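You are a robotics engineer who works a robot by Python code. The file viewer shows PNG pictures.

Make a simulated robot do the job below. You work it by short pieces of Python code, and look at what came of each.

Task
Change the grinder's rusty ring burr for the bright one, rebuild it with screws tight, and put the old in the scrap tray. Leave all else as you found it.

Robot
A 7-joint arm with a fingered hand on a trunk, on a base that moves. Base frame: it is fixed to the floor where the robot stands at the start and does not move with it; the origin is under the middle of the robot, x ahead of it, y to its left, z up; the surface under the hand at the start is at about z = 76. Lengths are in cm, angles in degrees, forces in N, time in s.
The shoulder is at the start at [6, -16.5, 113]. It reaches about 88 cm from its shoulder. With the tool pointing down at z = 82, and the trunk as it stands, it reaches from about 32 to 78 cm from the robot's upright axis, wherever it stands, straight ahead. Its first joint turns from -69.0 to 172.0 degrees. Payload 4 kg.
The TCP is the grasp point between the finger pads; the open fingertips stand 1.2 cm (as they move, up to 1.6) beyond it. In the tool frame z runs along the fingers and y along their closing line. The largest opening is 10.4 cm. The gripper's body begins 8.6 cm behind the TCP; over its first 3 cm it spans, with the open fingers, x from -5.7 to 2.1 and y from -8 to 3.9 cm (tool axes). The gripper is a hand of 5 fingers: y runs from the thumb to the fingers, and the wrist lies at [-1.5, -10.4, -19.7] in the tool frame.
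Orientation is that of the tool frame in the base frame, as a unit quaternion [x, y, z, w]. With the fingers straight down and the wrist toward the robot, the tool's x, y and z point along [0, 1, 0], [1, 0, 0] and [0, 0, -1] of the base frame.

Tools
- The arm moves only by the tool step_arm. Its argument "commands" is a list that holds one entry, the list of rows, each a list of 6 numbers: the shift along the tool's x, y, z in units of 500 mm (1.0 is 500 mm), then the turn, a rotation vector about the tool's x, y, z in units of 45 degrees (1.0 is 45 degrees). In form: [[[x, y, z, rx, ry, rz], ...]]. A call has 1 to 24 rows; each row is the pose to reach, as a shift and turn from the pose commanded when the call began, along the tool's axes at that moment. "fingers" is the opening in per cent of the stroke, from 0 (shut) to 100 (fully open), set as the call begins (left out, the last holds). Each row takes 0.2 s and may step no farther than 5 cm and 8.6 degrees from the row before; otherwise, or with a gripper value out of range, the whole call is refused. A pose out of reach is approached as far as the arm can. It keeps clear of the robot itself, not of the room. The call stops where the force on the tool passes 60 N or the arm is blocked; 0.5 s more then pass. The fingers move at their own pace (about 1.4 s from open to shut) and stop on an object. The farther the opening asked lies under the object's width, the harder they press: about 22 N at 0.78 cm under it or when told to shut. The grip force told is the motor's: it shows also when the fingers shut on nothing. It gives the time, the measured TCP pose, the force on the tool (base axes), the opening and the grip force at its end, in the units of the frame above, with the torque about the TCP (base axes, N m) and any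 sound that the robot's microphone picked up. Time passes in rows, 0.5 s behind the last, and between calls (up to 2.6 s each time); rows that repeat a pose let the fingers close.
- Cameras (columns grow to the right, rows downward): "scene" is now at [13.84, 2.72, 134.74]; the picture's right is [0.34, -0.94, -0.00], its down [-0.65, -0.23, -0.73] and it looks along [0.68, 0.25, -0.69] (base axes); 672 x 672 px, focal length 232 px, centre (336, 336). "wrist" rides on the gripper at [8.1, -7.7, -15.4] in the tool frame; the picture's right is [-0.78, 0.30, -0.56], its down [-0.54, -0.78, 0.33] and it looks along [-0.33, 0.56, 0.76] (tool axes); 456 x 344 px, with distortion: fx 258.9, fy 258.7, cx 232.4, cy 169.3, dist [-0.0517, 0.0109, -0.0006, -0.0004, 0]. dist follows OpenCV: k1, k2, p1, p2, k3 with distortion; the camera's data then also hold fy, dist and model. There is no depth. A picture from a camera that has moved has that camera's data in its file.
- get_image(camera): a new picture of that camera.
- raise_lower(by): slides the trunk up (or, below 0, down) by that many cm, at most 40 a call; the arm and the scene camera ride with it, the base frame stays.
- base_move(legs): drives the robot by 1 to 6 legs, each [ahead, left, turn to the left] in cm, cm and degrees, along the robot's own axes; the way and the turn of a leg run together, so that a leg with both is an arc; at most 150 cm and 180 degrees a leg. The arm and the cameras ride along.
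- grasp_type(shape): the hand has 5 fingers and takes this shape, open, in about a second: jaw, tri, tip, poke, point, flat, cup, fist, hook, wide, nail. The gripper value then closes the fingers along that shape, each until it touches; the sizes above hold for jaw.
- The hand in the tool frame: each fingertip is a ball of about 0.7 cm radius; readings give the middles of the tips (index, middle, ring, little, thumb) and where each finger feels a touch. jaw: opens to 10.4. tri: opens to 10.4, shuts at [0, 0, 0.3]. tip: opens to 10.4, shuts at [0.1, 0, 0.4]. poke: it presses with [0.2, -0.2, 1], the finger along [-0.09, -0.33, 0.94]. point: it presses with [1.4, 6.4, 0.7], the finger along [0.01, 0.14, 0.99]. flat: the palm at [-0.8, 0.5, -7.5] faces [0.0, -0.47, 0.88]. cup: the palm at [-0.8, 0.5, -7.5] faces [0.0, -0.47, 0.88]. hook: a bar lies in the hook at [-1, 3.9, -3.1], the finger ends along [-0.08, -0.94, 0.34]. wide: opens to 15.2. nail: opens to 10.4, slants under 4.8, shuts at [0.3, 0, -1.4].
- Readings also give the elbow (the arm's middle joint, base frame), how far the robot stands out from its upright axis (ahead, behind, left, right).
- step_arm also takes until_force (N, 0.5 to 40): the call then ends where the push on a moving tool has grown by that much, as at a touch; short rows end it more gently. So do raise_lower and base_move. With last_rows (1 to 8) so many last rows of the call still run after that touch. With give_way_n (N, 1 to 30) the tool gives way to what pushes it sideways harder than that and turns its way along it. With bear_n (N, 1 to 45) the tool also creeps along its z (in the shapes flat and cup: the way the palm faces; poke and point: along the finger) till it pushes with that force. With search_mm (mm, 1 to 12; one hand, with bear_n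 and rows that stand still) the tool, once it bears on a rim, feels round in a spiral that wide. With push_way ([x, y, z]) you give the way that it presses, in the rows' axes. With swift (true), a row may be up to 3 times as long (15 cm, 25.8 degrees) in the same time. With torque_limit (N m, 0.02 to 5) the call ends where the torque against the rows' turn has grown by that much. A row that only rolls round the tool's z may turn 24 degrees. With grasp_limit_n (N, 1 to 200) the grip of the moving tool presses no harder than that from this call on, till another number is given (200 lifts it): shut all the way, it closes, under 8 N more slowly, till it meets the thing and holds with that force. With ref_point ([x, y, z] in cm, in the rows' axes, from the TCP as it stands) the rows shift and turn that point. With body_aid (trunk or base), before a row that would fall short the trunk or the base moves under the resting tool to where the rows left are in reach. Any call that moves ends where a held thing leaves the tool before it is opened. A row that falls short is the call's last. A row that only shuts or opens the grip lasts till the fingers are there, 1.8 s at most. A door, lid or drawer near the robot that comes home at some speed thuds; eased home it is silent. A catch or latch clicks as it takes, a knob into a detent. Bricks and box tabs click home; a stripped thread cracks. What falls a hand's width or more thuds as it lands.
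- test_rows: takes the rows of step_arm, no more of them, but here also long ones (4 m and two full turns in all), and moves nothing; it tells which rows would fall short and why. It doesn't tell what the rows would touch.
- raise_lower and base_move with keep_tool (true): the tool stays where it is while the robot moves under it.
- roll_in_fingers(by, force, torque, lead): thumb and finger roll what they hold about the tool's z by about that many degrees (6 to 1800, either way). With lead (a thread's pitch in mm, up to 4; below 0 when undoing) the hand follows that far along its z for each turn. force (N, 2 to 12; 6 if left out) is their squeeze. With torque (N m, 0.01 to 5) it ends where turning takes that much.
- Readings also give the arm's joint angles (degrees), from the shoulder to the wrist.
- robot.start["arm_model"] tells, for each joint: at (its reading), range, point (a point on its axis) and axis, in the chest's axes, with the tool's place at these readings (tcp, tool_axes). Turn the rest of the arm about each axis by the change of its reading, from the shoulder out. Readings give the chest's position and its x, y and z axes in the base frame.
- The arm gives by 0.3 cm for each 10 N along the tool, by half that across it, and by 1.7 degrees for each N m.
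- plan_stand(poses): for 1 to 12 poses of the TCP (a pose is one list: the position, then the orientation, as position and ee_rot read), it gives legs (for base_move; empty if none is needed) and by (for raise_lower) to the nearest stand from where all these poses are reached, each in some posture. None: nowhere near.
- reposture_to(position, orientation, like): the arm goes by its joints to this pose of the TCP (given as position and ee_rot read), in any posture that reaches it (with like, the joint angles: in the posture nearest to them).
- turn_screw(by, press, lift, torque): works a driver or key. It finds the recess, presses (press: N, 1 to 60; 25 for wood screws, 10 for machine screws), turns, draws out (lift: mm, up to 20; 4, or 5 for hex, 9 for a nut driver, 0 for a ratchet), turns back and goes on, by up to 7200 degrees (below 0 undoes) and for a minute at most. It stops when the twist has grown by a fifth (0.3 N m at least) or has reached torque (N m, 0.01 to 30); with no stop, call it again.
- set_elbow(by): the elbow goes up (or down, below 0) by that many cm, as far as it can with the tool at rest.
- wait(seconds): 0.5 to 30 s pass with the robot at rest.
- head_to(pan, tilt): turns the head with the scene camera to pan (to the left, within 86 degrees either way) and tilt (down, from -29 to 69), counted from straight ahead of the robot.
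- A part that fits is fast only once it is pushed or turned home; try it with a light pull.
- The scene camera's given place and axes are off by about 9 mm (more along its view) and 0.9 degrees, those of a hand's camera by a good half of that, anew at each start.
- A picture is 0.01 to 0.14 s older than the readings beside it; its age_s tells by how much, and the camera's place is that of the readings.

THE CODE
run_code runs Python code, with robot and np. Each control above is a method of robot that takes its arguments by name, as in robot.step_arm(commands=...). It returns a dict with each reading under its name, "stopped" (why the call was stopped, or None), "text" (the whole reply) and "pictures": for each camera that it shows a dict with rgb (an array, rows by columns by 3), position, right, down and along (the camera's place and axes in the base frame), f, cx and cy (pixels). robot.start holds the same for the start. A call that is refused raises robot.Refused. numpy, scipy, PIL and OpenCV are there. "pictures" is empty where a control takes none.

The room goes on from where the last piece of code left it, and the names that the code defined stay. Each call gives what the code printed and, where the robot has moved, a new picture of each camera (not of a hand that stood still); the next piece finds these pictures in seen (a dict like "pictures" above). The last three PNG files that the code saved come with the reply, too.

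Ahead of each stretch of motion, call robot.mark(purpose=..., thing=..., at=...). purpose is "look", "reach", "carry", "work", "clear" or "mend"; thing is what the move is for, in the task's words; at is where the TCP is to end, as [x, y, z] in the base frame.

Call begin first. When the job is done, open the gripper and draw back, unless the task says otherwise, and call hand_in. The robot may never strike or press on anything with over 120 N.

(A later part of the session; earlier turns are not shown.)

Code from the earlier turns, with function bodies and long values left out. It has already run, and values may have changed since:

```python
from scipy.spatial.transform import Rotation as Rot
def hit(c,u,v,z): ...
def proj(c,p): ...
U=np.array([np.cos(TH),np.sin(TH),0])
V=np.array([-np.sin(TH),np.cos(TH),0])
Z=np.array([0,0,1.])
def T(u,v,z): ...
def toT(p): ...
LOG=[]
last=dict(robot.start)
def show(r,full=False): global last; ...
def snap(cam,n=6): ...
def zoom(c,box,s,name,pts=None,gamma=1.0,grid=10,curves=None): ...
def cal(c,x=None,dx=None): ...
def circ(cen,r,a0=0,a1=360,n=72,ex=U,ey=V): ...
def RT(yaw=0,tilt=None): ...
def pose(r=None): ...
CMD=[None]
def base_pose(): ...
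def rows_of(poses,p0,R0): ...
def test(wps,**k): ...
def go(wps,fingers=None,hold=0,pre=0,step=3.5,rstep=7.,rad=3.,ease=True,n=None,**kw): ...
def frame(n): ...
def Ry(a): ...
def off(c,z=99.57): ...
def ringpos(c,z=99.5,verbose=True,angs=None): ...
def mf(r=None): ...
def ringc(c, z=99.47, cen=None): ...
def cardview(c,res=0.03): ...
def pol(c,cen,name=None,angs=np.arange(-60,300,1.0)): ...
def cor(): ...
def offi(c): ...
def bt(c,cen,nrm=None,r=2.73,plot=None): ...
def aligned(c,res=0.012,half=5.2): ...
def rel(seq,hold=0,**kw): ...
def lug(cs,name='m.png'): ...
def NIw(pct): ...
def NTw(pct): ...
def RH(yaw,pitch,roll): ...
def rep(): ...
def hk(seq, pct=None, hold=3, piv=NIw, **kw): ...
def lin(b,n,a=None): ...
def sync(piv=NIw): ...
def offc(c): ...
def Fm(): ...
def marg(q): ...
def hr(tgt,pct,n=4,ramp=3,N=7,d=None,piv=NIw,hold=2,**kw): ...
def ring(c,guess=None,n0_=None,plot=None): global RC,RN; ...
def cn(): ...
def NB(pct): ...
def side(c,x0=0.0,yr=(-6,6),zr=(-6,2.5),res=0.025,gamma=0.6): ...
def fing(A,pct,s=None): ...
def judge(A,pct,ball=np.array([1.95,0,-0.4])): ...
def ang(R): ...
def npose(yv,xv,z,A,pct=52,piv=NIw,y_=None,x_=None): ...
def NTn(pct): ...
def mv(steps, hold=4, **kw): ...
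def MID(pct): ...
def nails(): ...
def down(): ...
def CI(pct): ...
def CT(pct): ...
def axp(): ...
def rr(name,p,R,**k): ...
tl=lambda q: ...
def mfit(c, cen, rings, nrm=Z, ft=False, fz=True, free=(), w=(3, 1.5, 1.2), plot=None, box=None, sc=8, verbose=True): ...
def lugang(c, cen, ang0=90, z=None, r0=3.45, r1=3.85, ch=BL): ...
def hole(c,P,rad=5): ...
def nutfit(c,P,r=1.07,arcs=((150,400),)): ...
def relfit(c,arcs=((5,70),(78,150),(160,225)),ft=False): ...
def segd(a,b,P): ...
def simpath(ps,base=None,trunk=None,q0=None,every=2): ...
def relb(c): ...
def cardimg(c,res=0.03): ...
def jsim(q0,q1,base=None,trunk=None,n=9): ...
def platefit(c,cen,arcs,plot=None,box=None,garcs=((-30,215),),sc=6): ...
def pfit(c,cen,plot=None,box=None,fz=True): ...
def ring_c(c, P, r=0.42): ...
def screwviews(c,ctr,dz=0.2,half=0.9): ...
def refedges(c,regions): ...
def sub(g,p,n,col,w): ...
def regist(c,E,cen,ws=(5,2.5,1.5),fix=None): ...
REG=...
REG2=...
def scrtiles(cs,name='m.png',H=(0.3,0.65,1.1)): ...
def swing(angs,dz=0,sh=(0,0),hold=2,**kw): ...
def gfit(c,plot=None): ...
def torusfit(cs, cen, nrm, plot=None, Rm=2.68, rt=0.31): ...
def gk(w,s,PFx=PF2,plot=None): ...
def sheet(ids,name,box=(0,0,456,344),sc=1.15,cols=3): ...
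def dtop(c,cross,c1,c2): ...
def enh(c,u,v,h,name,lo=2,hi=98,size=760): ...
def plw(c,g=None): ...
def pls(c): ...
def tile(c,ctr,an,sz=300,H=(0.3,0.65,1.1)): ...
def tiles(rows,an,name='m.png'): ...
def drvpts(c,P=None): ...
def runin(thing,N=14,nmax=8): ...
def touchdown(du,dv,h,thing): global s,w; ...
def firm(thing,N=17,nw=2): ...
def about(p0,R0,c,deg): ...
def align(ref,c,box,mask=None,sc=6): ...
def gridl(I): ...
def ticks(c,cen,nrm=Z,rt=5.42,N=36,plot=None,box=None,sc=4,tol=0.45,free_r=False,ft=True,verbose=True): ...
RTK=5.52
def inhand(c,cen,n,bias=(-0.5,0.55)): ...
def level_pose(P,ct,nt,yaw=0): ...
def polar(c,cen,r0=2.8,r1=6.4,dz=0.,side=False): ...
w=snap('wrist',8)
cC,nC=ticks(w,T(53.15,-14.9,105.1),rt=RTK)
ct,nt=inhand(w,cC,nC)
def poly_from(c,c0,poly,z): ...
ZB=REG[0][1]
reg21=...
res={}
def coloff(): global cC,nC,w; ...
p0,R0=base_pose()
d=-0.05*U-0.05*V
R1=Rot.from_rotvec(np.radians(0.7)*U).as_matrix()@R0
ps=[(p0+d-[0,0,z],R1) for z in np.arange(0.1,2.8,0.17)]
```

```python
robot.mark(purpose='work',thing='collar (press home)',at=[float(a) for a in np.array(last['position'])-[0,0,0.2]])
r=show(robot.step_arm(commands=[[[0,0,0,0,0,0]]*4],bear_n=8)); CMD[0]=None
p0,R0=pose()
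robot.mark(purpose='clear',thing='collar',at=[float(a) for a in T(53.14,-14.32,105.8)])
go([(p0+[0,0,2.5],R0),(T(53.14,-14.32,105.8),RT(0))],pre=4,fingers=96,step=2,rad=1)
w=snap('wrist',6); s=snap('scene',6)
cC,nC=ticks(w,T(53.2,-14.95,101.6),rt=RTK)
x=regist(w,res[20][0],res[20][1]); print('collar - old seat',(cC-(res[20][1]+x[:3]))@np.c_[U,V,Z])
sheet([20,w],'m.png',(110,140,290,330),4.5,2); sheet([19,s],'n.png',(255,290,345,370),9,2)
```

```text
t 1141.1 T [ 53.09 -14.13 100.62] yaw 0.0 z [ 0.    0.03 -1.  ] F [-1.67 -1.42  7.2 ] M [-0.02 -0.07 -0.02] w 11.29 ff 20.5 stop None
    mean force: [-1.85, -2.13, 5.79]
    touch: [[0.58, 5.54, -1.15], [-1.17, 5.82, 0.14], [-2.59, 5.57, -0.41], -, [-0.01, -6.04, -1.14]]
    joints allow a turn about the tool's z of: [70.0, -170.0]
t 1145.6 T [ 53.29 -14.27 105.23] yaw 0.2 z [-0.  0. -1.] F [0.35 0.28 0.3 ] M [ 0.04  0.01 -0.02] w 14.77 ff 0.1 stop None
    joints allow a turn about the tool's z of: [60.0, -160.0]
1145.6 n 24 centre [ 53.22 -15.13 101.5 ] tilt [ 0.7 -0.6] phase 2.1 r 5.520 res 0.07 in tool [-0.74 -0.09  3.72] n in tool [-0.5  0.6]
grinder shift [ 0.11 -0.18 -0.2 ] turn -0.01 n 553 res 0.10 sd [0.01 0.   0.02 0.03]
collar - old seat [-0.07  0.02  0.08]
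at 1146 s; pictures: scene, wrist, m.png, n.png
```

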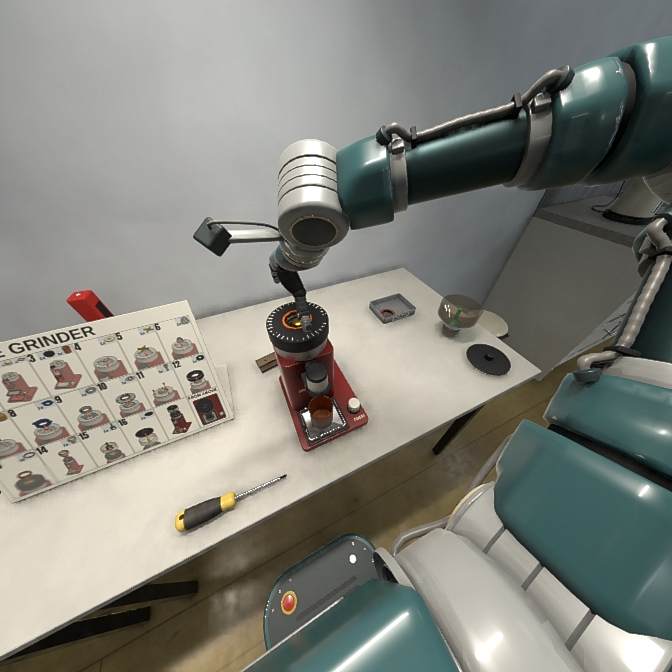

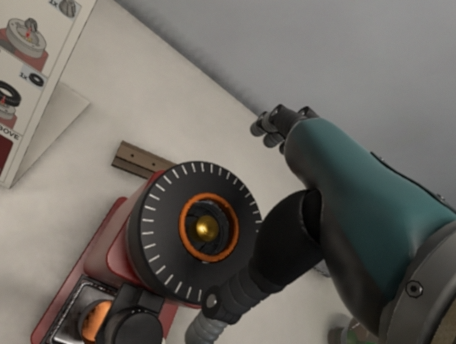

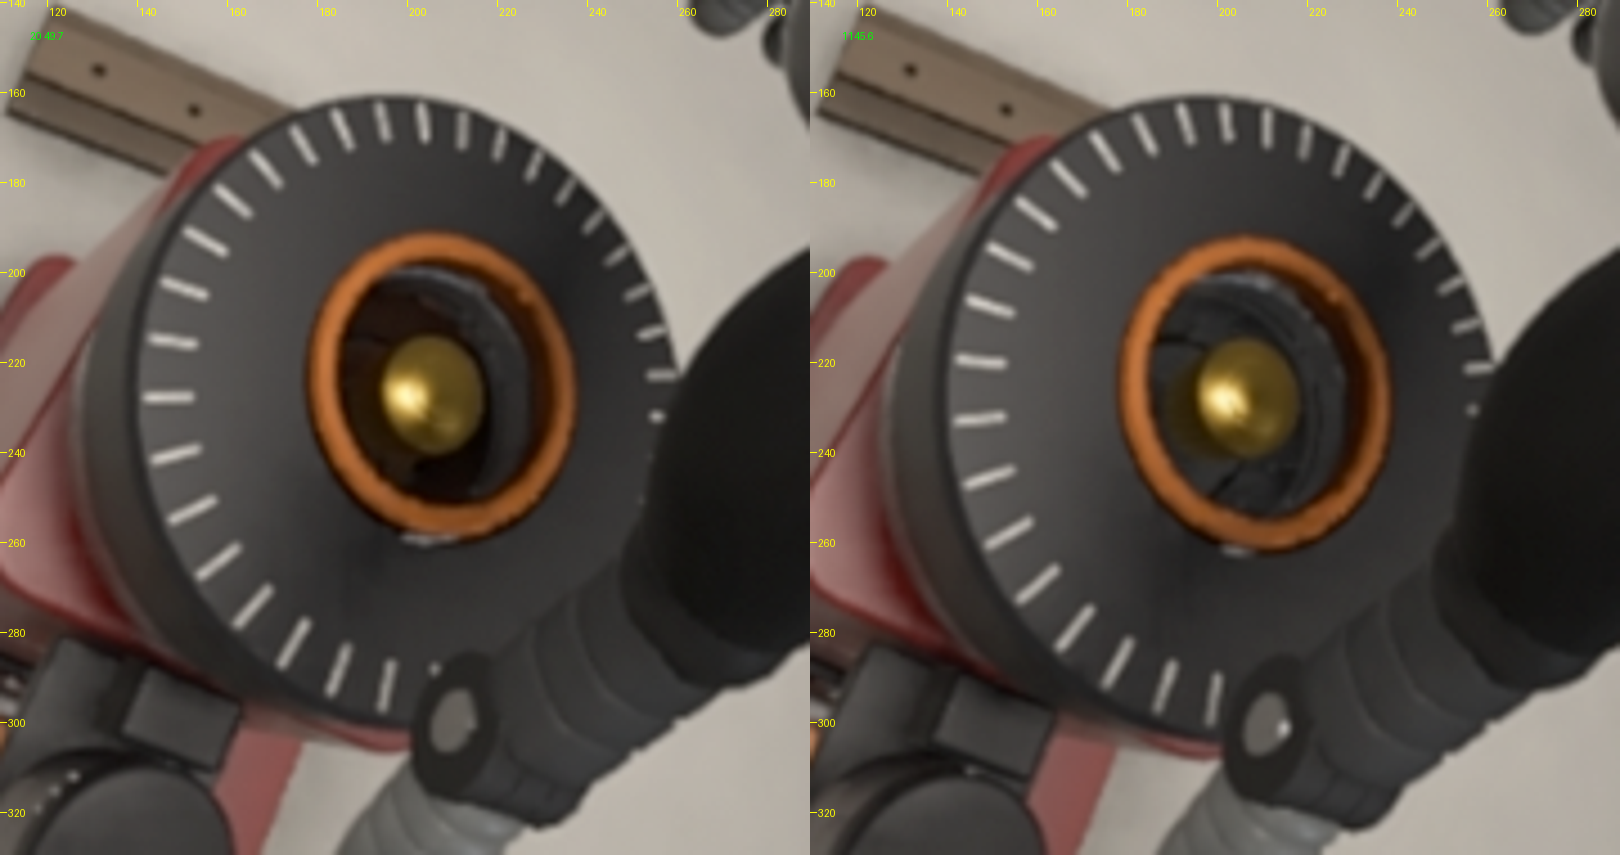

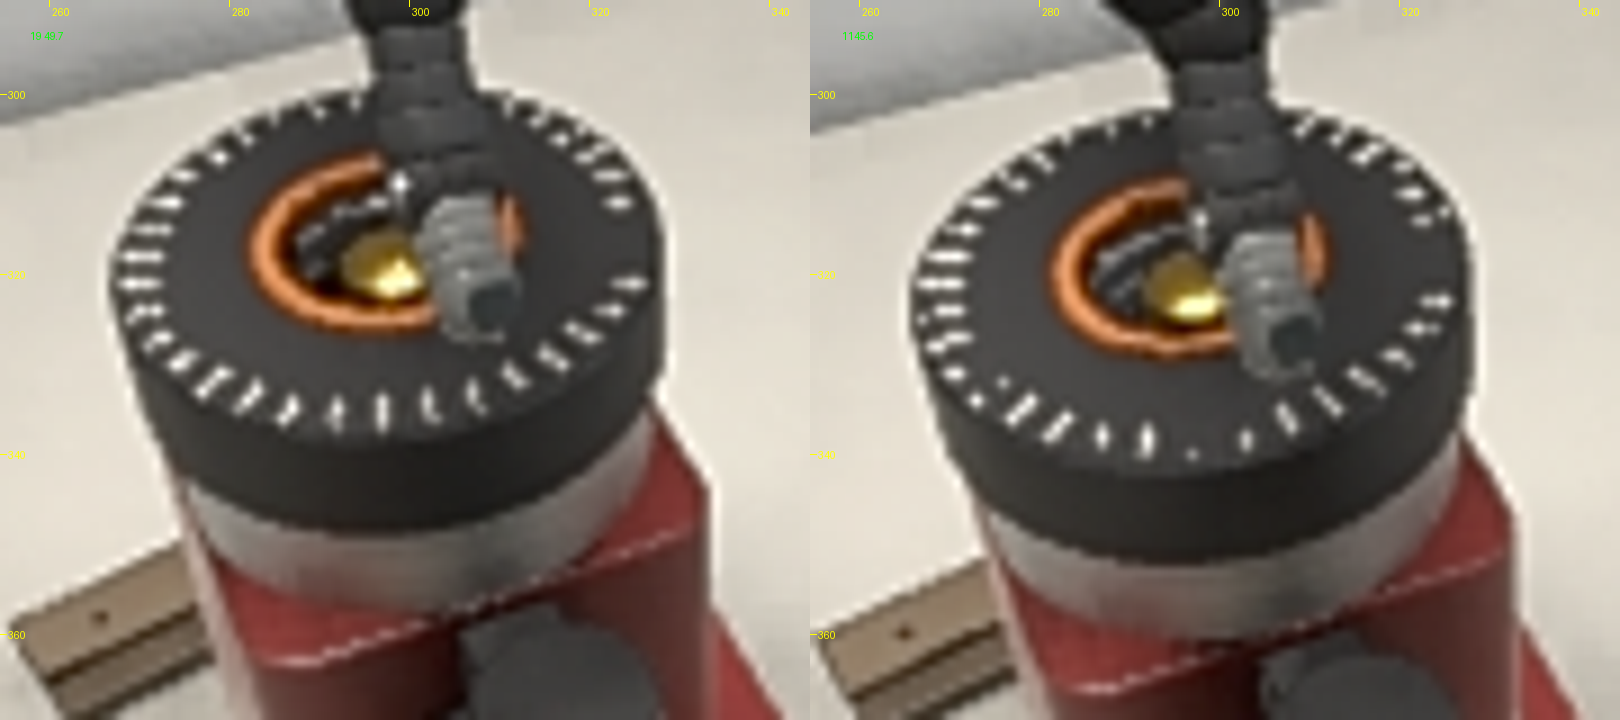

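```python
sheet([9,11,13,15,16,18],'m.png',(60,90,360,344),2.1,3)
sheet([8,10,12,s],'n.png',(240,220,360,380),4,4)
for i in (9,11,13,15,16,18): print(i,LOG[i]['rd']['gripper_width'],LOG[i]['rd']['finger_force'],LOG[i]['rd']['contact_force'],LOG[i]['rd'].get('touch'),LOG[i]['rd']['fingertips'])
zoom(s,(425,280,520,385),9,'o.png')
```

```text
9 15.11 0.0 [-0.6, 0.7, -0.1] None [[0.61, 8.34, -1.38], [-1.09, 8.37, -1.25], [-2.8, 8.31, -1.66], [-4.58, 7.76, -3.89], [-0.04, -8.37, -1.59]]
11 11.36 14.2 [-1.7, -1.6, 4.1] [[0.64, 5.66, -0.8], [-1.02, 5.93, 0.03], [-2.58, 5.46, -0.19], None, [0.03, -5.94, -0.9]] [[0.61, 6.43, -0.01], [-1.09, 6.42, 0.12], [-2.75, 6.09, 0.05], [-4.35, 5.52, -1.91], [0.11, -6.55, 0.07]]
13 11.25 18.5 [-0.9, 0.4, -1.1] [[0.61, 5.77, -0.78], [-1.03, 5.87, 0.23], [-2.66, 5.56, -0.09], None, [0.05, -5.92, -0.79]] [[0.68, 6.33, -0.04], [-1.12, 6.35, 0.16], [-2.79, 6.08, -0.15], [-4.35, 5.52, -1.91], [-0.01, -6.53, -0.1]]
15 11.12 18.3 [0.3, 0.8, -0.8] [[0.62, 5.69, -0.74], [-1.01, 5.83, 0.19], [-2.7, 5.52, -0.12], None, [-0.01, -6.11, -0.84]] [[0.77, 6.19, 0.12], [-1.08, 6.4, 0.23], [-2.83, 5.86, 0.01], [-4.35, 5.52, -1.91], [0.13, -6.57, -0.04]]
16 11.12 18.1 [0.2, 0.0, 0.5] [[0.54, 5.67, -0.74], [-0.93, 5.83, 0.21], [-2.65, 5.49, -0.12], None, [-0.07, -5.95, -0.78]] [[0.54, 6.28, 0.11], [-1.08, 6.4, 0.23], [-2.83, 5.86, 0.01], [-4.35, 5.52, -1.91], [0.02, -6.62, -0.14]]
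18 14.52 0.1 [0.4, 0.2, -0.7] None [[0.64, 7.94, -1.11], [-1.03, 8.02, -1.0], [-2.81, 8.01, -1.43], [-4.39, 7.22, -3.18], [0.06, -8.02, -1.22]]
at 1146 s; pictures: m.png, n.png, o.png
```

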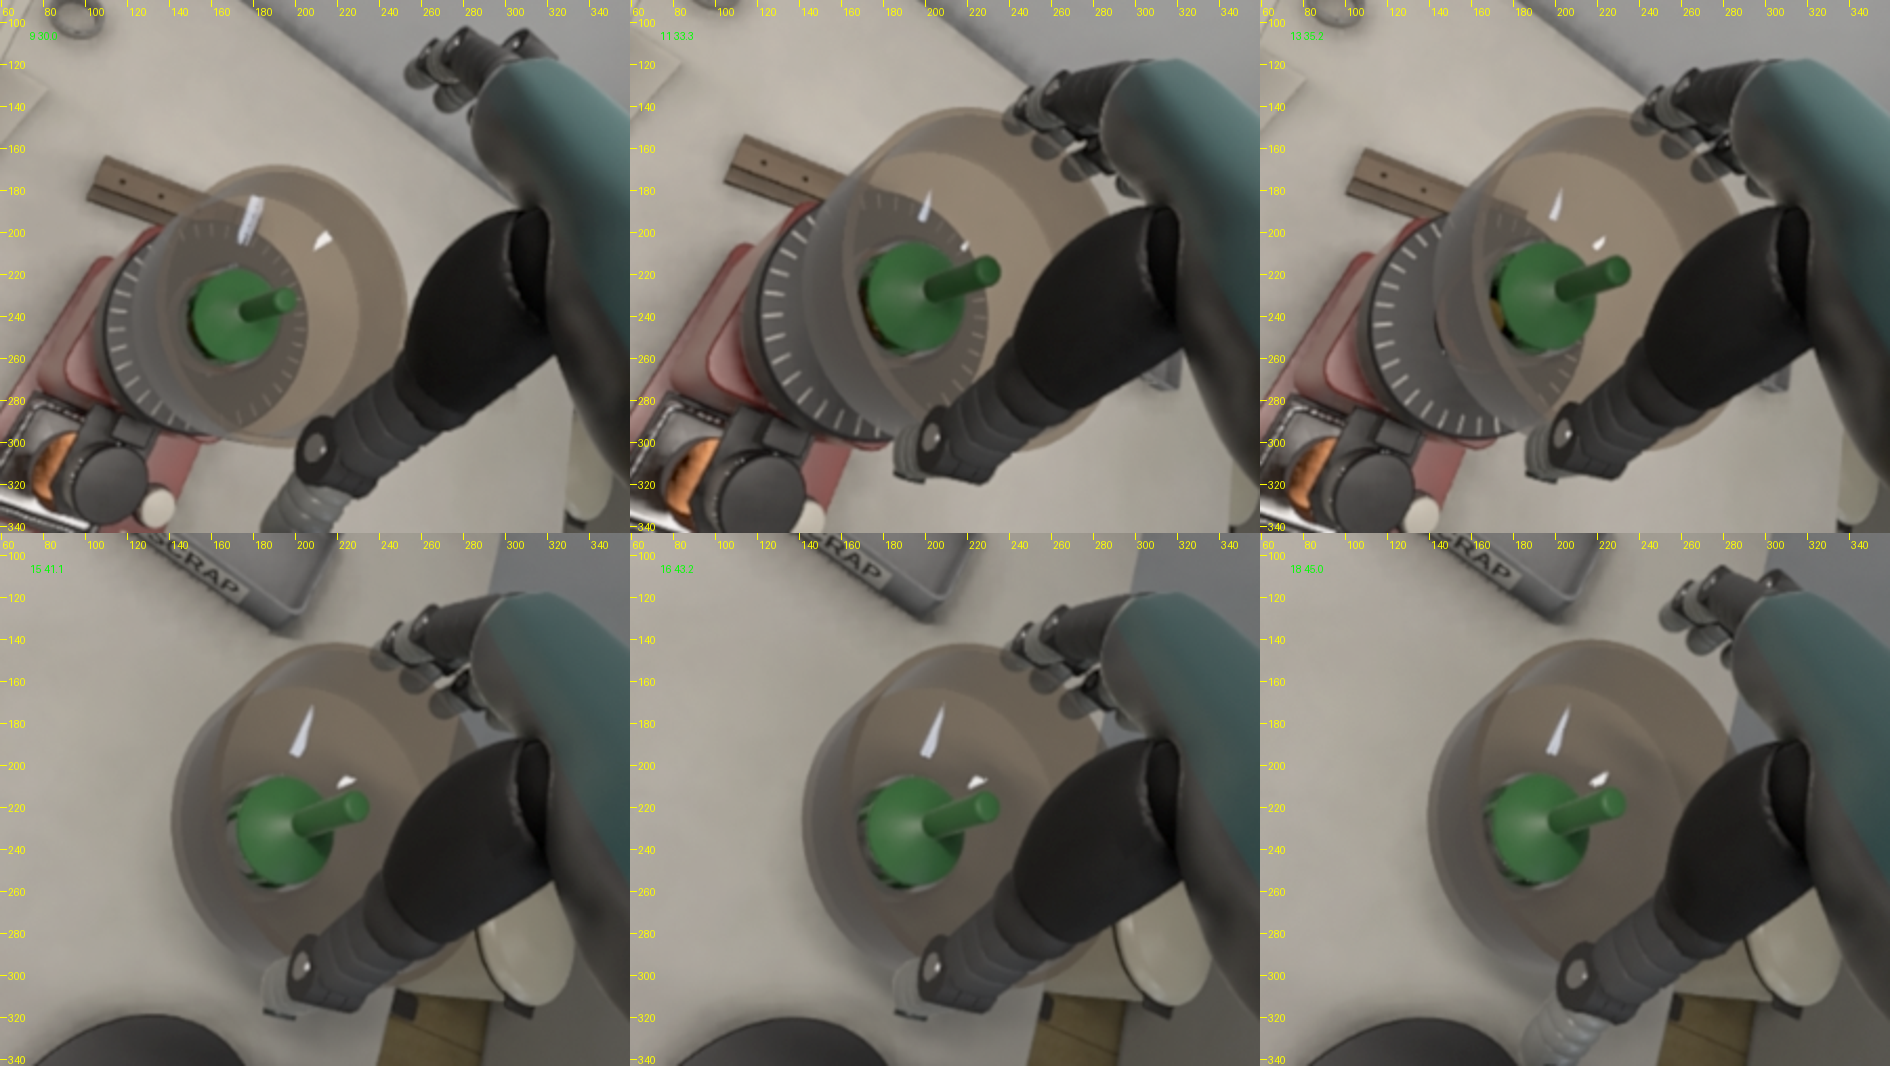

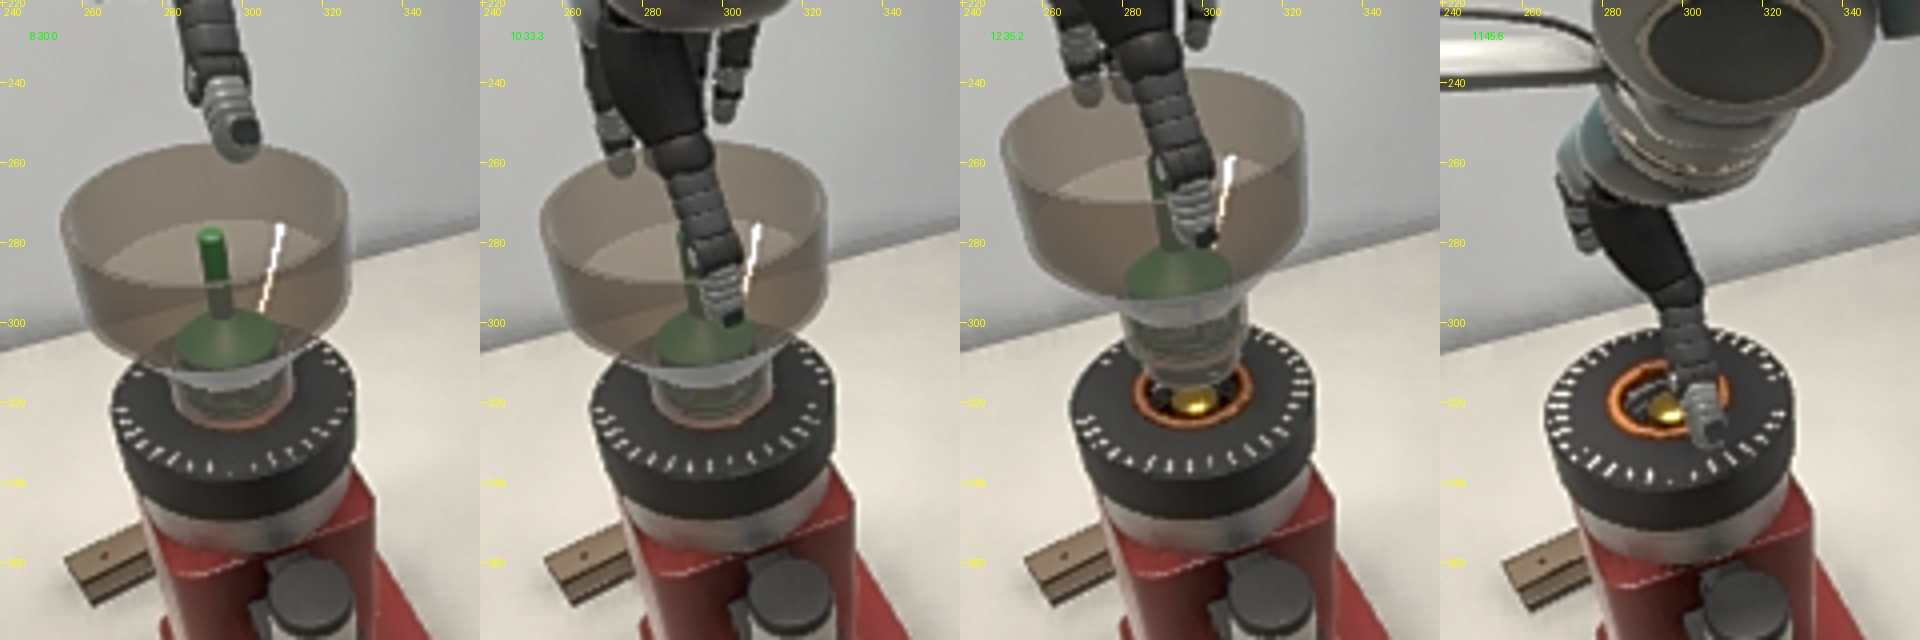

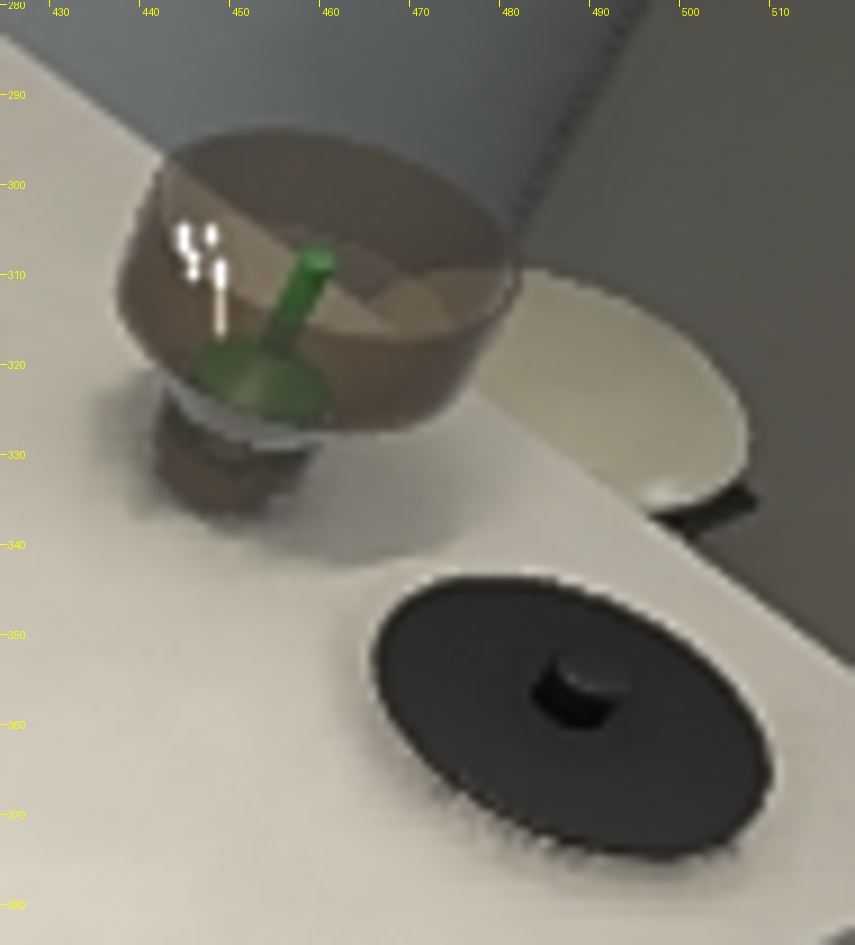

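```python
robot.mark(purpose='reach',thing='hopper',at=[float(a) for a in T(54.09,-66.12,86.3)])
wps=[(T(53,-24,107),RT(0)),(T(54.1,-62,99),RT(0)),(T(54.09,-66.12,92.3),RT(0))]
test(wps+[(T(54.09,-66.12,86),RT(0))])
go(wps,fingers=98,rad=3)
print(last['joint angles'])
w=snap('wrist',6); s=snap('scene',4)
sheet([9,w],'m.png',(110,140,290,330),4.5,2)
```

```text
20 every row is in reach
fingertips at the last pose, as now bent (base frame): [[84.1, -32.6, 86.5], [84.9, -34.1, 86.3], [85.7, -35.5, 86.7], [86.0, -37.4, 88.8], [69.9, -40.0, 86.7]]
t 1150.6 T [ 54.08 -65.88  91.67] yaw 0.2 z [-0.  0. -1.] F [-0.55  0.48  0.2 ] M [-0.04 -0.03  0.  ] w 14.72 ff 0.1 stop None
    joints allow a turn about the tool's z of: [140.0, -30.0]
[-23.1, 94.2, 20.5, 64.3, 111.7, -55.8, -29.3]
at 1151 s; pictures: scene, wrist, m.png
```

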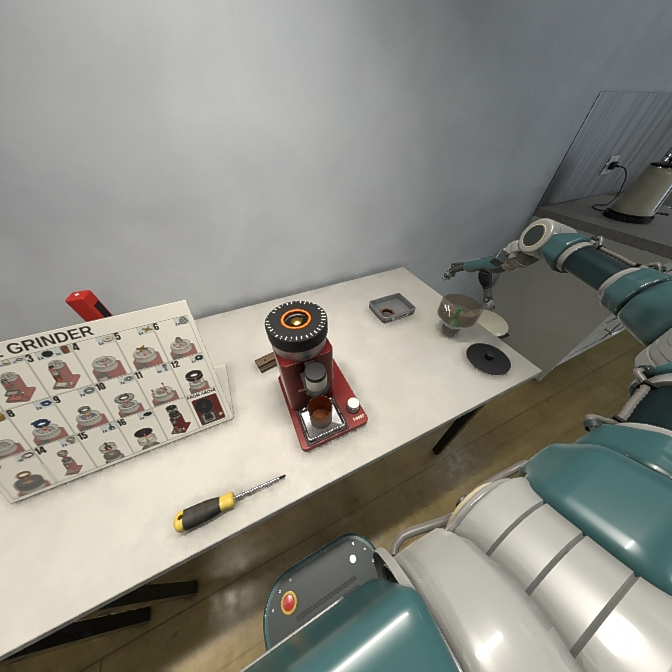

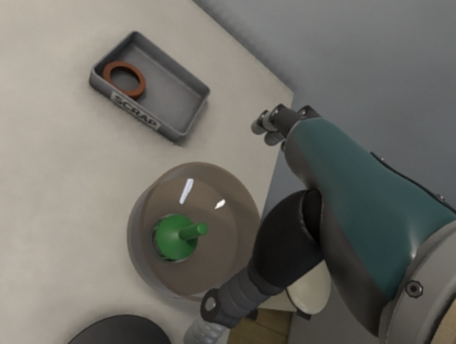

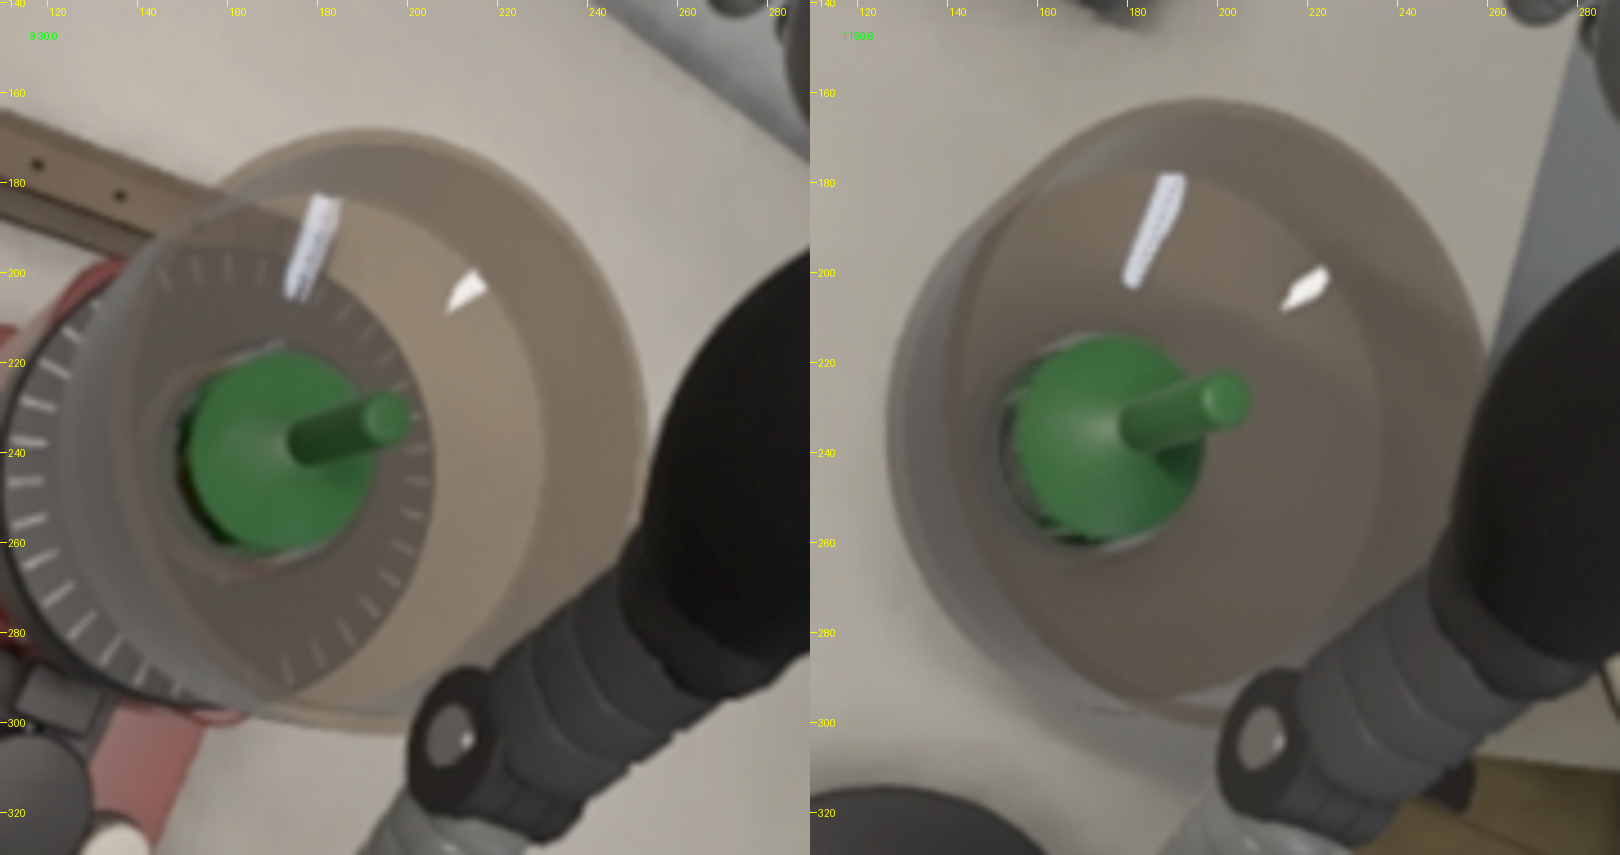

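```python
print(frame(Z),U)
HR=[[6.0,0,[(-45,35)],1,None],[6.0,-3.4,[(80,170)],1,None],[2.35,-6.3,[(20,230)],-1,np.array([-1.,1.,0])]]
for c,cen in ((LOG[18],T(54.0,-66.8,87.6)),(w,T(54,-66.8,87.6))):
    zoom(c,(110,130,300,330),4,'m.png' if c is w else 'n.png',gamma=0.8,curves=[proj(cal(c),circ(cen+q[1]*Z,q[0],a0,a1,40,U,V)) for q in HR for a0,a1 in q[2]])
```

```text
(array([0.9 , 0.43, 0.  ]), array([-0.43,  0.9 ,  0.  ])) [0.9  0.43 0.  ]
at 1151 s; pictures: n.png, m.png
```

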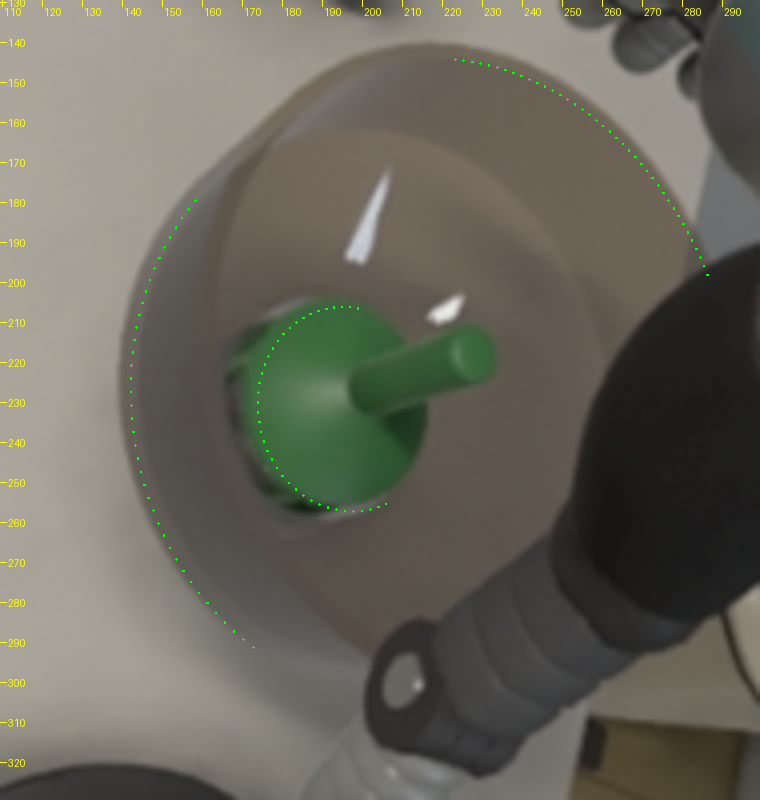

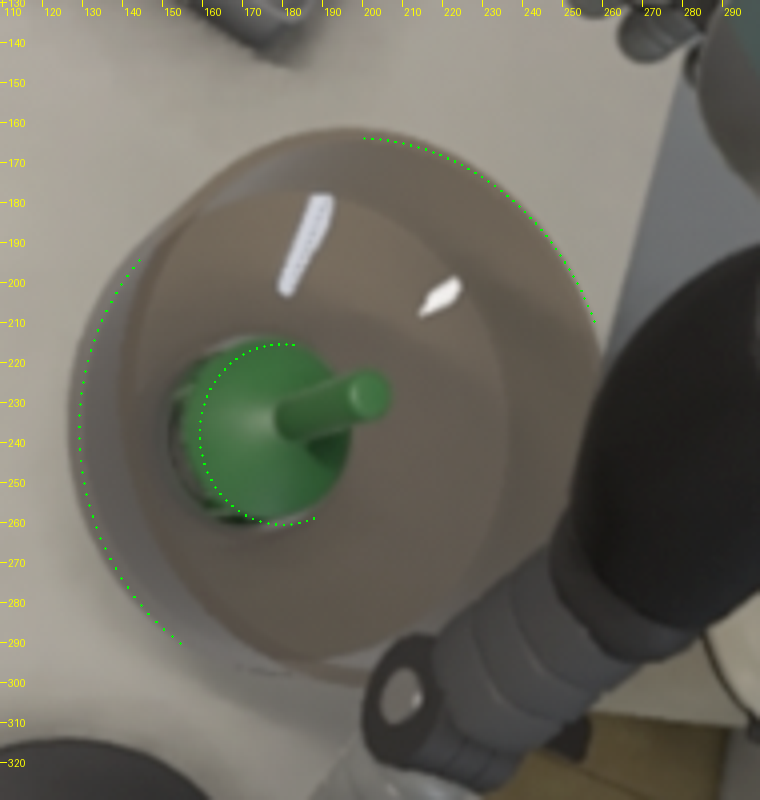

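```python
GCH=np.array([-1.,1.,0])
HR=[[6.15,0,[(-30,60)],1,None],[6.15,-3.5,[(85,175)],1,None],[2.42,-6.8,[(-15,110),(170,265)],-1,GCH]]
def tcam(c): return c['position']-c['R']@[8.1,-7.7,-15.45]
cen,n_,HR2=mfit(LOG[18],T(54.0,-66.7,87.6),HR,fz=False,free=[(0,0),(1,1),(2,0),(2,1)],w=(4,2,1.2),plot='m.png',box=(110,130,300,330),sc=4)
cen,n_,HR3=mfit(w,T(54.0,-66.7,87.6),HR,fz=False,free=[(0,0),(1,1),(2,0),(2,1)],w=(4,2,1.2),plot='n.png',box=(110,130,300,330),sc=4)
```

```text
centre [ 54.25 -66.73  87.6 ] tilt [0. 0.] rings [(6.1, 0.0), (6.15, -3.81), (2.43, -7.0)] n [30, 30, 72] res 0.10
centre [ 54.12 -66.56  87.6 ] tilt [0. 0.] rings [(6.01, 0.0), (6.15, -3.16), (2.39, -6.88)] n [30, 28, 70] res 0.10
at 1151 s; pictures: m.png, n.png
```

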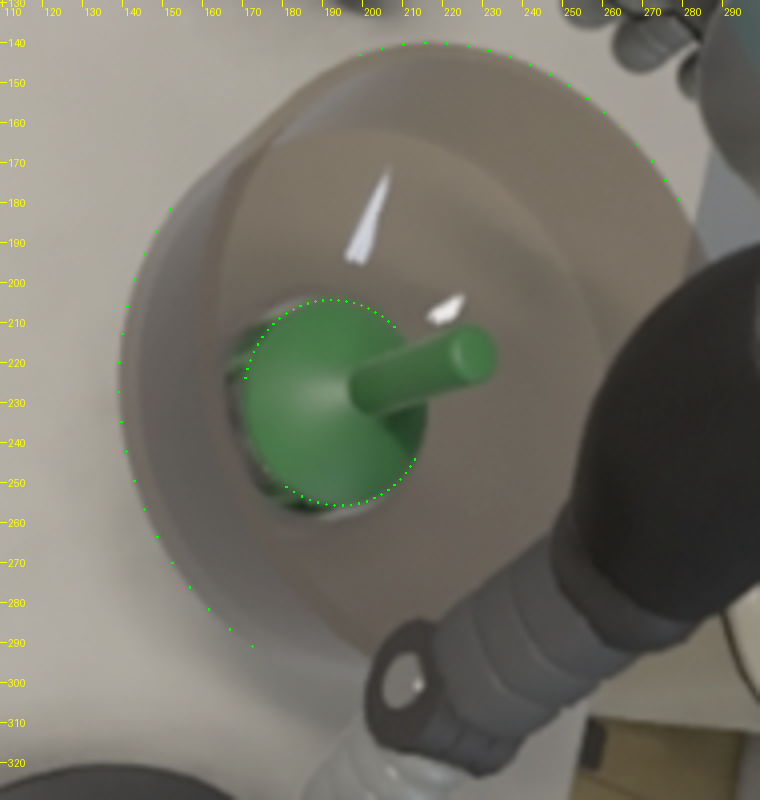

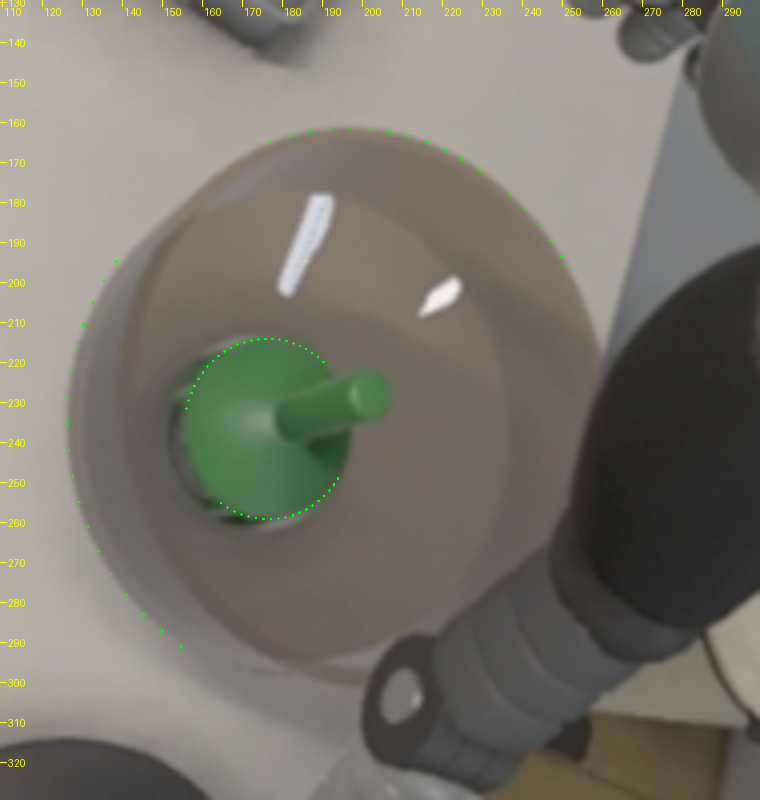

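```python
cen,n_,HR2=mfit(LOG[18],T(54.1,-66.7,87.6),[[6.06,0,[(-30,60)],1,None],[6.06,-3.9,[(85,175)],1,None],[2.41,-6.95,[(-15,110),(170,265)],-1,GCH]],fz=True,free=[(1,1),(2,1)],w=(4,2,1.2))
HM=[list(q) for q in HR2]
HMG=[[6.06,0,[(5,65)],1,None],HM[1],HM[2]]   # in the closed hand
def hop(c,cen,M=HM,ft=False,plot=None):
    ce,n,_=mfit(c,cen,M,ft=ft,w=(4,2,1.2),verbose=False,plot=plot,box=(110,130,300,330),sc=4)
    print(c['rd']['clock'],'rim',(ce@np.c_[U,V,Z]).round(2),'tilt',np.degrees(toT(n*100)[:2]/100).round(1),'in tool',(c['R'].T@(ce-tcam(c))).round(2)); return ce,n
hop(LOG[18],cen); hop(LOG[18],cen,ft=True); hop(LOG[16],cen,HMG); hop(LOG[15],cen+[0,0,1.9],HMG,ft=True)
hH,_=hop(w,cen); hop(w,cen,ft=True)
```

```text
centre [ 54.18 -66.66  87.71] tilt [ 0. -0.] rings [(6.06, 0.0), (6.06, -3.9), (2.41, -6.92)] n [30, 30, 72] res 0.10
45.0 rim [ 54.18 -66.66  87.71] tilt [ 0. -0.] in tool [-0.56  0.02 -0.52]
45.0 rim [ 54.18 -66.66  87.71] tilt [ 0. -0.] in tool [-0.56  0.02 -0.53]
43.2 rim [ 54.08 -66.85  87.81] tilt [-0.  0.] in tool [-0.75 -0.04 -0.65]
41.1 rim [ 54.26 -66.76  89.39] tilt [-0.7  0.6] in tool [-0.73 -0.03 -0.61]
1150.6 rim [ 54.2  -66.64  87.41] tilt [ 0. -0.] in tool [-0.72  0.    4.02]
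1150.6 rim [ 54.21 -66.65  87.42] tilt [ 0.2 -0.2] in tool [-0.73  0.01  4.01]
at 1151 s; pictures: none, as the robot has not moved
```

```python
p0,R0=base_pose()
go([(p0+R0@np.array([0.02,0,5.47]),R0)],step=1.5)
go([],hold=6,fingers=69,grasp_limit_n=19)
print(last['fingertips'])
w=snap('wrist',4); hH,nH=hop(w,hH,HMG,ft=True,plot='m.png')
```

```text
t 1152.0 T [ 54.26 -66.1   86.27] yaw 0.2 z [-0.  0. -1.] F [0.02 0.98 0.1 ] M [-0.02 -0.01 -0.03] w 14.72 ff 0.0 stop None
    joints allow a turn about the tool's z of: [130.0, -30.0]
t 1154.3 T [ 54.19 -65.92  86.26] yaw 0.1 z [ 0.    0.01 -1.  ] F [-1.33 -0.7   2.9 ] M [-0.01  0.09 -0.02] w 11.71 ff 16.1 stop None
    mean force: [-0.2, 0.0, 1.96]
    touch: [[0.65, 5.53, -1.38], [-0.95, 5.55, 0.13], [-2.77, 5.3, -0.05], -, [-0.01, -6.14, -1.62]]
    joints allow a turn about the tool's z of: [130.0, -30.0]
[[0.64, 6.29, -0.03], [-1.19, 6.18, 0.22], [-2.81, 5.88, 0.04], [-4.33, 5.55, -1.94], [0.0, -6.84, -0.31]]
1154.3 rim [ 53.91 -66.76  87.61] tilt [-0.2 -0.4] in tool [-0.77 -0.23 -1.32]
at 1154 s; pictures: scene, wrist, m.png
```

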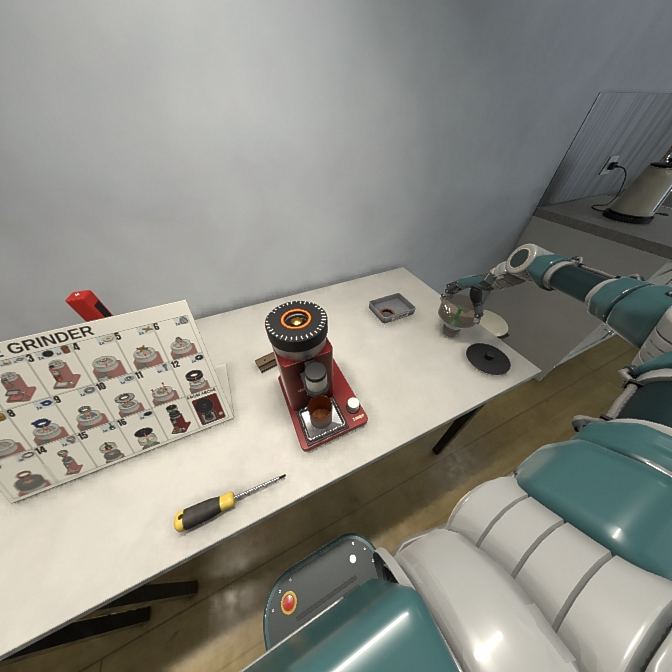

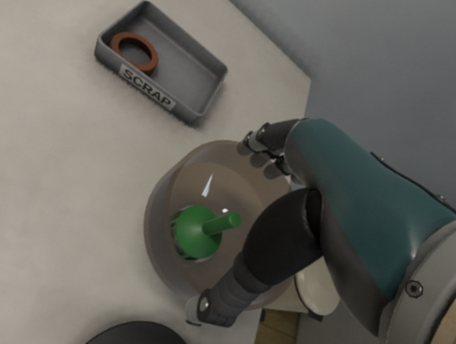

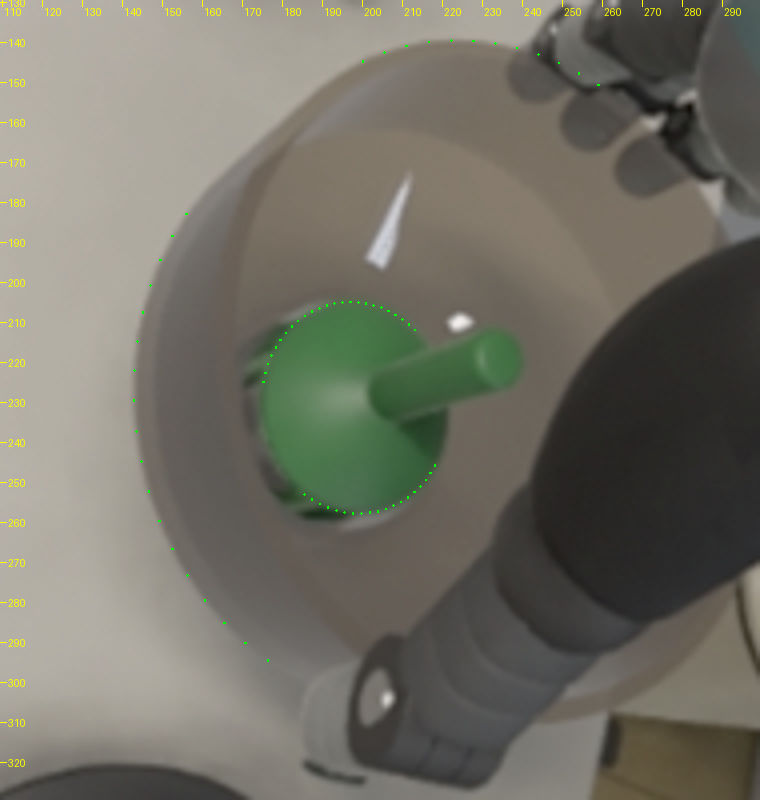

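```python
HMG=[[6.06,0,[(22,68)],1,None],HM[1],HM[2]]
robot.mark(purpose='carry',thing='hopper',at=[float(a) for a in T(53.3,-14.2,110.6)])
p0,R0=base_pose()
go([(p0+[0,0,3],R0)],step=1.3); print(last['fingertips'])
w=snap('wrist',3); hH,nH=hop(w,hH+[0,0,2.9],HMG,ft=True); ht,hn=inhand(w,hH,nH,bias=(0,0))
if ht[2]<-1.05 and np.linalg.norm(hn[:2])<0.08:
    go([(T(54,-62,98),RT(0)),(T(53.5,-40,113),RT(0))],step=2.8,rad=4); print(last['fingertips'])
    w=snap('wrist',3); hH,nH=hop(w,tcam(w)+w['R']@ht,HMG,ft=True,plot='m.png'); ht,hn=inhand(w,hH,nH,bias=(0,0))
```

```text
t 1155.7 T [ 54.04 -66.01  89.17] yaw 0.2 z [-0.  0. -1.] F [ 0.08  0.4  -2.3 ] M [-0.02 -0.05 -0.03] w 11.3 ff 18.8 stop None
    touch: [[0.56, 5.63, -1.21], [-1.06, 5.73, 0.17], [-2.69, 5.4, 0.03], -, [-0.03, -6.1, -1.18]]
    joints allow a turn about the tool's z of: [140.0, -30.0]
[[0.64, 6.29, -0.03], [-1.19, 6.18, 0.22], [-2.81, 5.88, 0.04], [-4.33, 5.55, -1.94], [-0.02, -6.68, -0.14]]
1155.7 rim [ 53.93 -66.66  90.32] tilt [-1.2 -0. ] in tool [-0.72 -0.09 -1.17]
t 1159.9 T [ 53.72 -39.92 112.4 ] yaw 0.0 z [-0.  0. -1.] F [ 0.59 -0.17 -0.9 ] M [ 0.01  0.   -0.03] w 11.42 ff 19.2 stop None
    touch: [[0.61, 5.57, -1.21], [-1.03, 5.77, 0.3], [-2.73, 5.37, -0.05], -, [0.09, -6.18, -1.28]]
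    joints allow a turn about the tool's z of: [130.0, -110.0]
[[0.59, 6.19, 0.11], [-1.13, 6.21, 0.27], [-2.76, 5.81, 0.07], [-4.33, 5.55, -1.94], [0.09, -6.68, -0.14]]
1159.9 rim [ 53.62 -40.66 113.54] tilt [0.1 1.6] in tool [-0.72 -0.17 -1.14]
at 1160 s; pictures: scene, wrist, m.png
```

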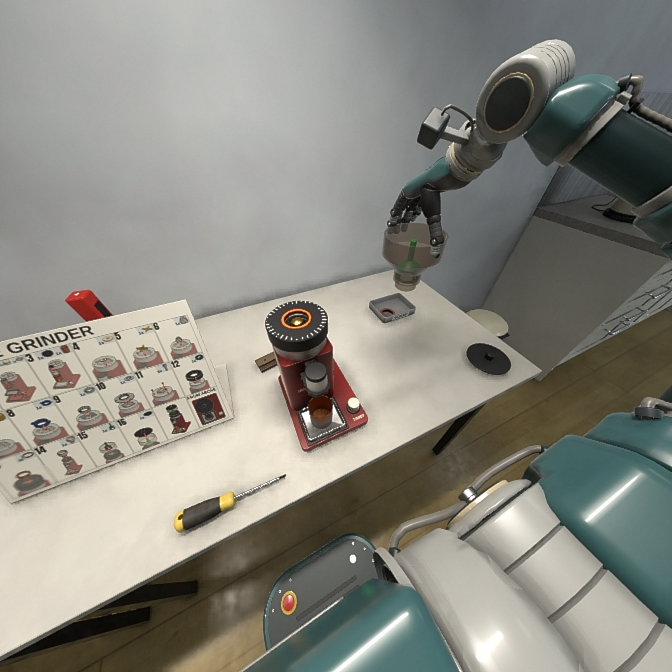

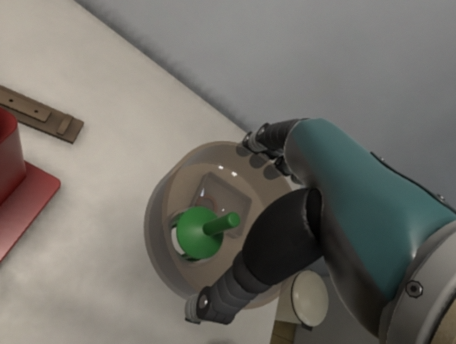

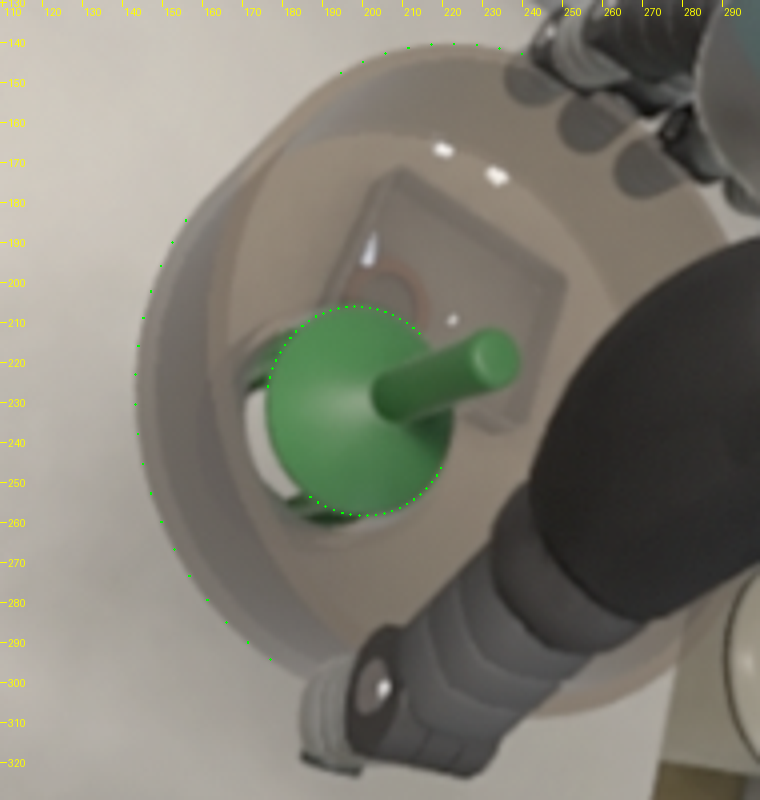

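```python
dc=base_pose()[0]-tcam(w); print(toT(dc))
pA,RA=level_pose(T(53.15,-14.95,114.5),ht,hn,0); print(toT(pA),ang(RA))
pA=pA+np.array([0,0,dc[2]])
go([(pA+[0,0,2.0]-14*V,RA),(pA+[0,0,1.8]-1.5*V,RA),(pA,RA)],step=2.5,rad=1.5)
print(last['joint angles'],last['fingertips'])
w=snap('wrist',8); s=snap('scene',8)
sheet([13,w],'m.png',(70,120,300,330),3.8,2); sheet([12,s],'n.png',(245,225,345,355),7,2)
```

```text
[-0.29 -0.07  0.59]
[ 53.32 -14.19 113.39] [ 0.    0.04 -1.82]
t 1162.9 T [ 53.54 -14.12 113.43] yaw 0.0 z [-0.01  0.04 -1.  ] F [-0.29  0.8  -1.6 ] M [ 0.01 -0.03 -0.04] w 11.43 ff 19.0 stop None
    touch: [[0.59, 5.61, -1.17], [-0.98, 5.74, 0.32], [-2.69, 5.38, -0.05], -, [0.0, -6.11, -1.41]]
    joints allow a turn about the tool's z of: [60.0, -150.0]
[-18.7, 138.1, 46.4, 114.7, 107.6, -62.7, 60.2] [[0.62, 6.18, 0.03], [-0.98, 6.11, 0.32], [-2.76, 5.81, 0.07], [-4.33, 5.55, -1.94], [0.09, -6.68, -0.14]]
at 1163 s; pictures: scene, wrist, m.png, n.png
```

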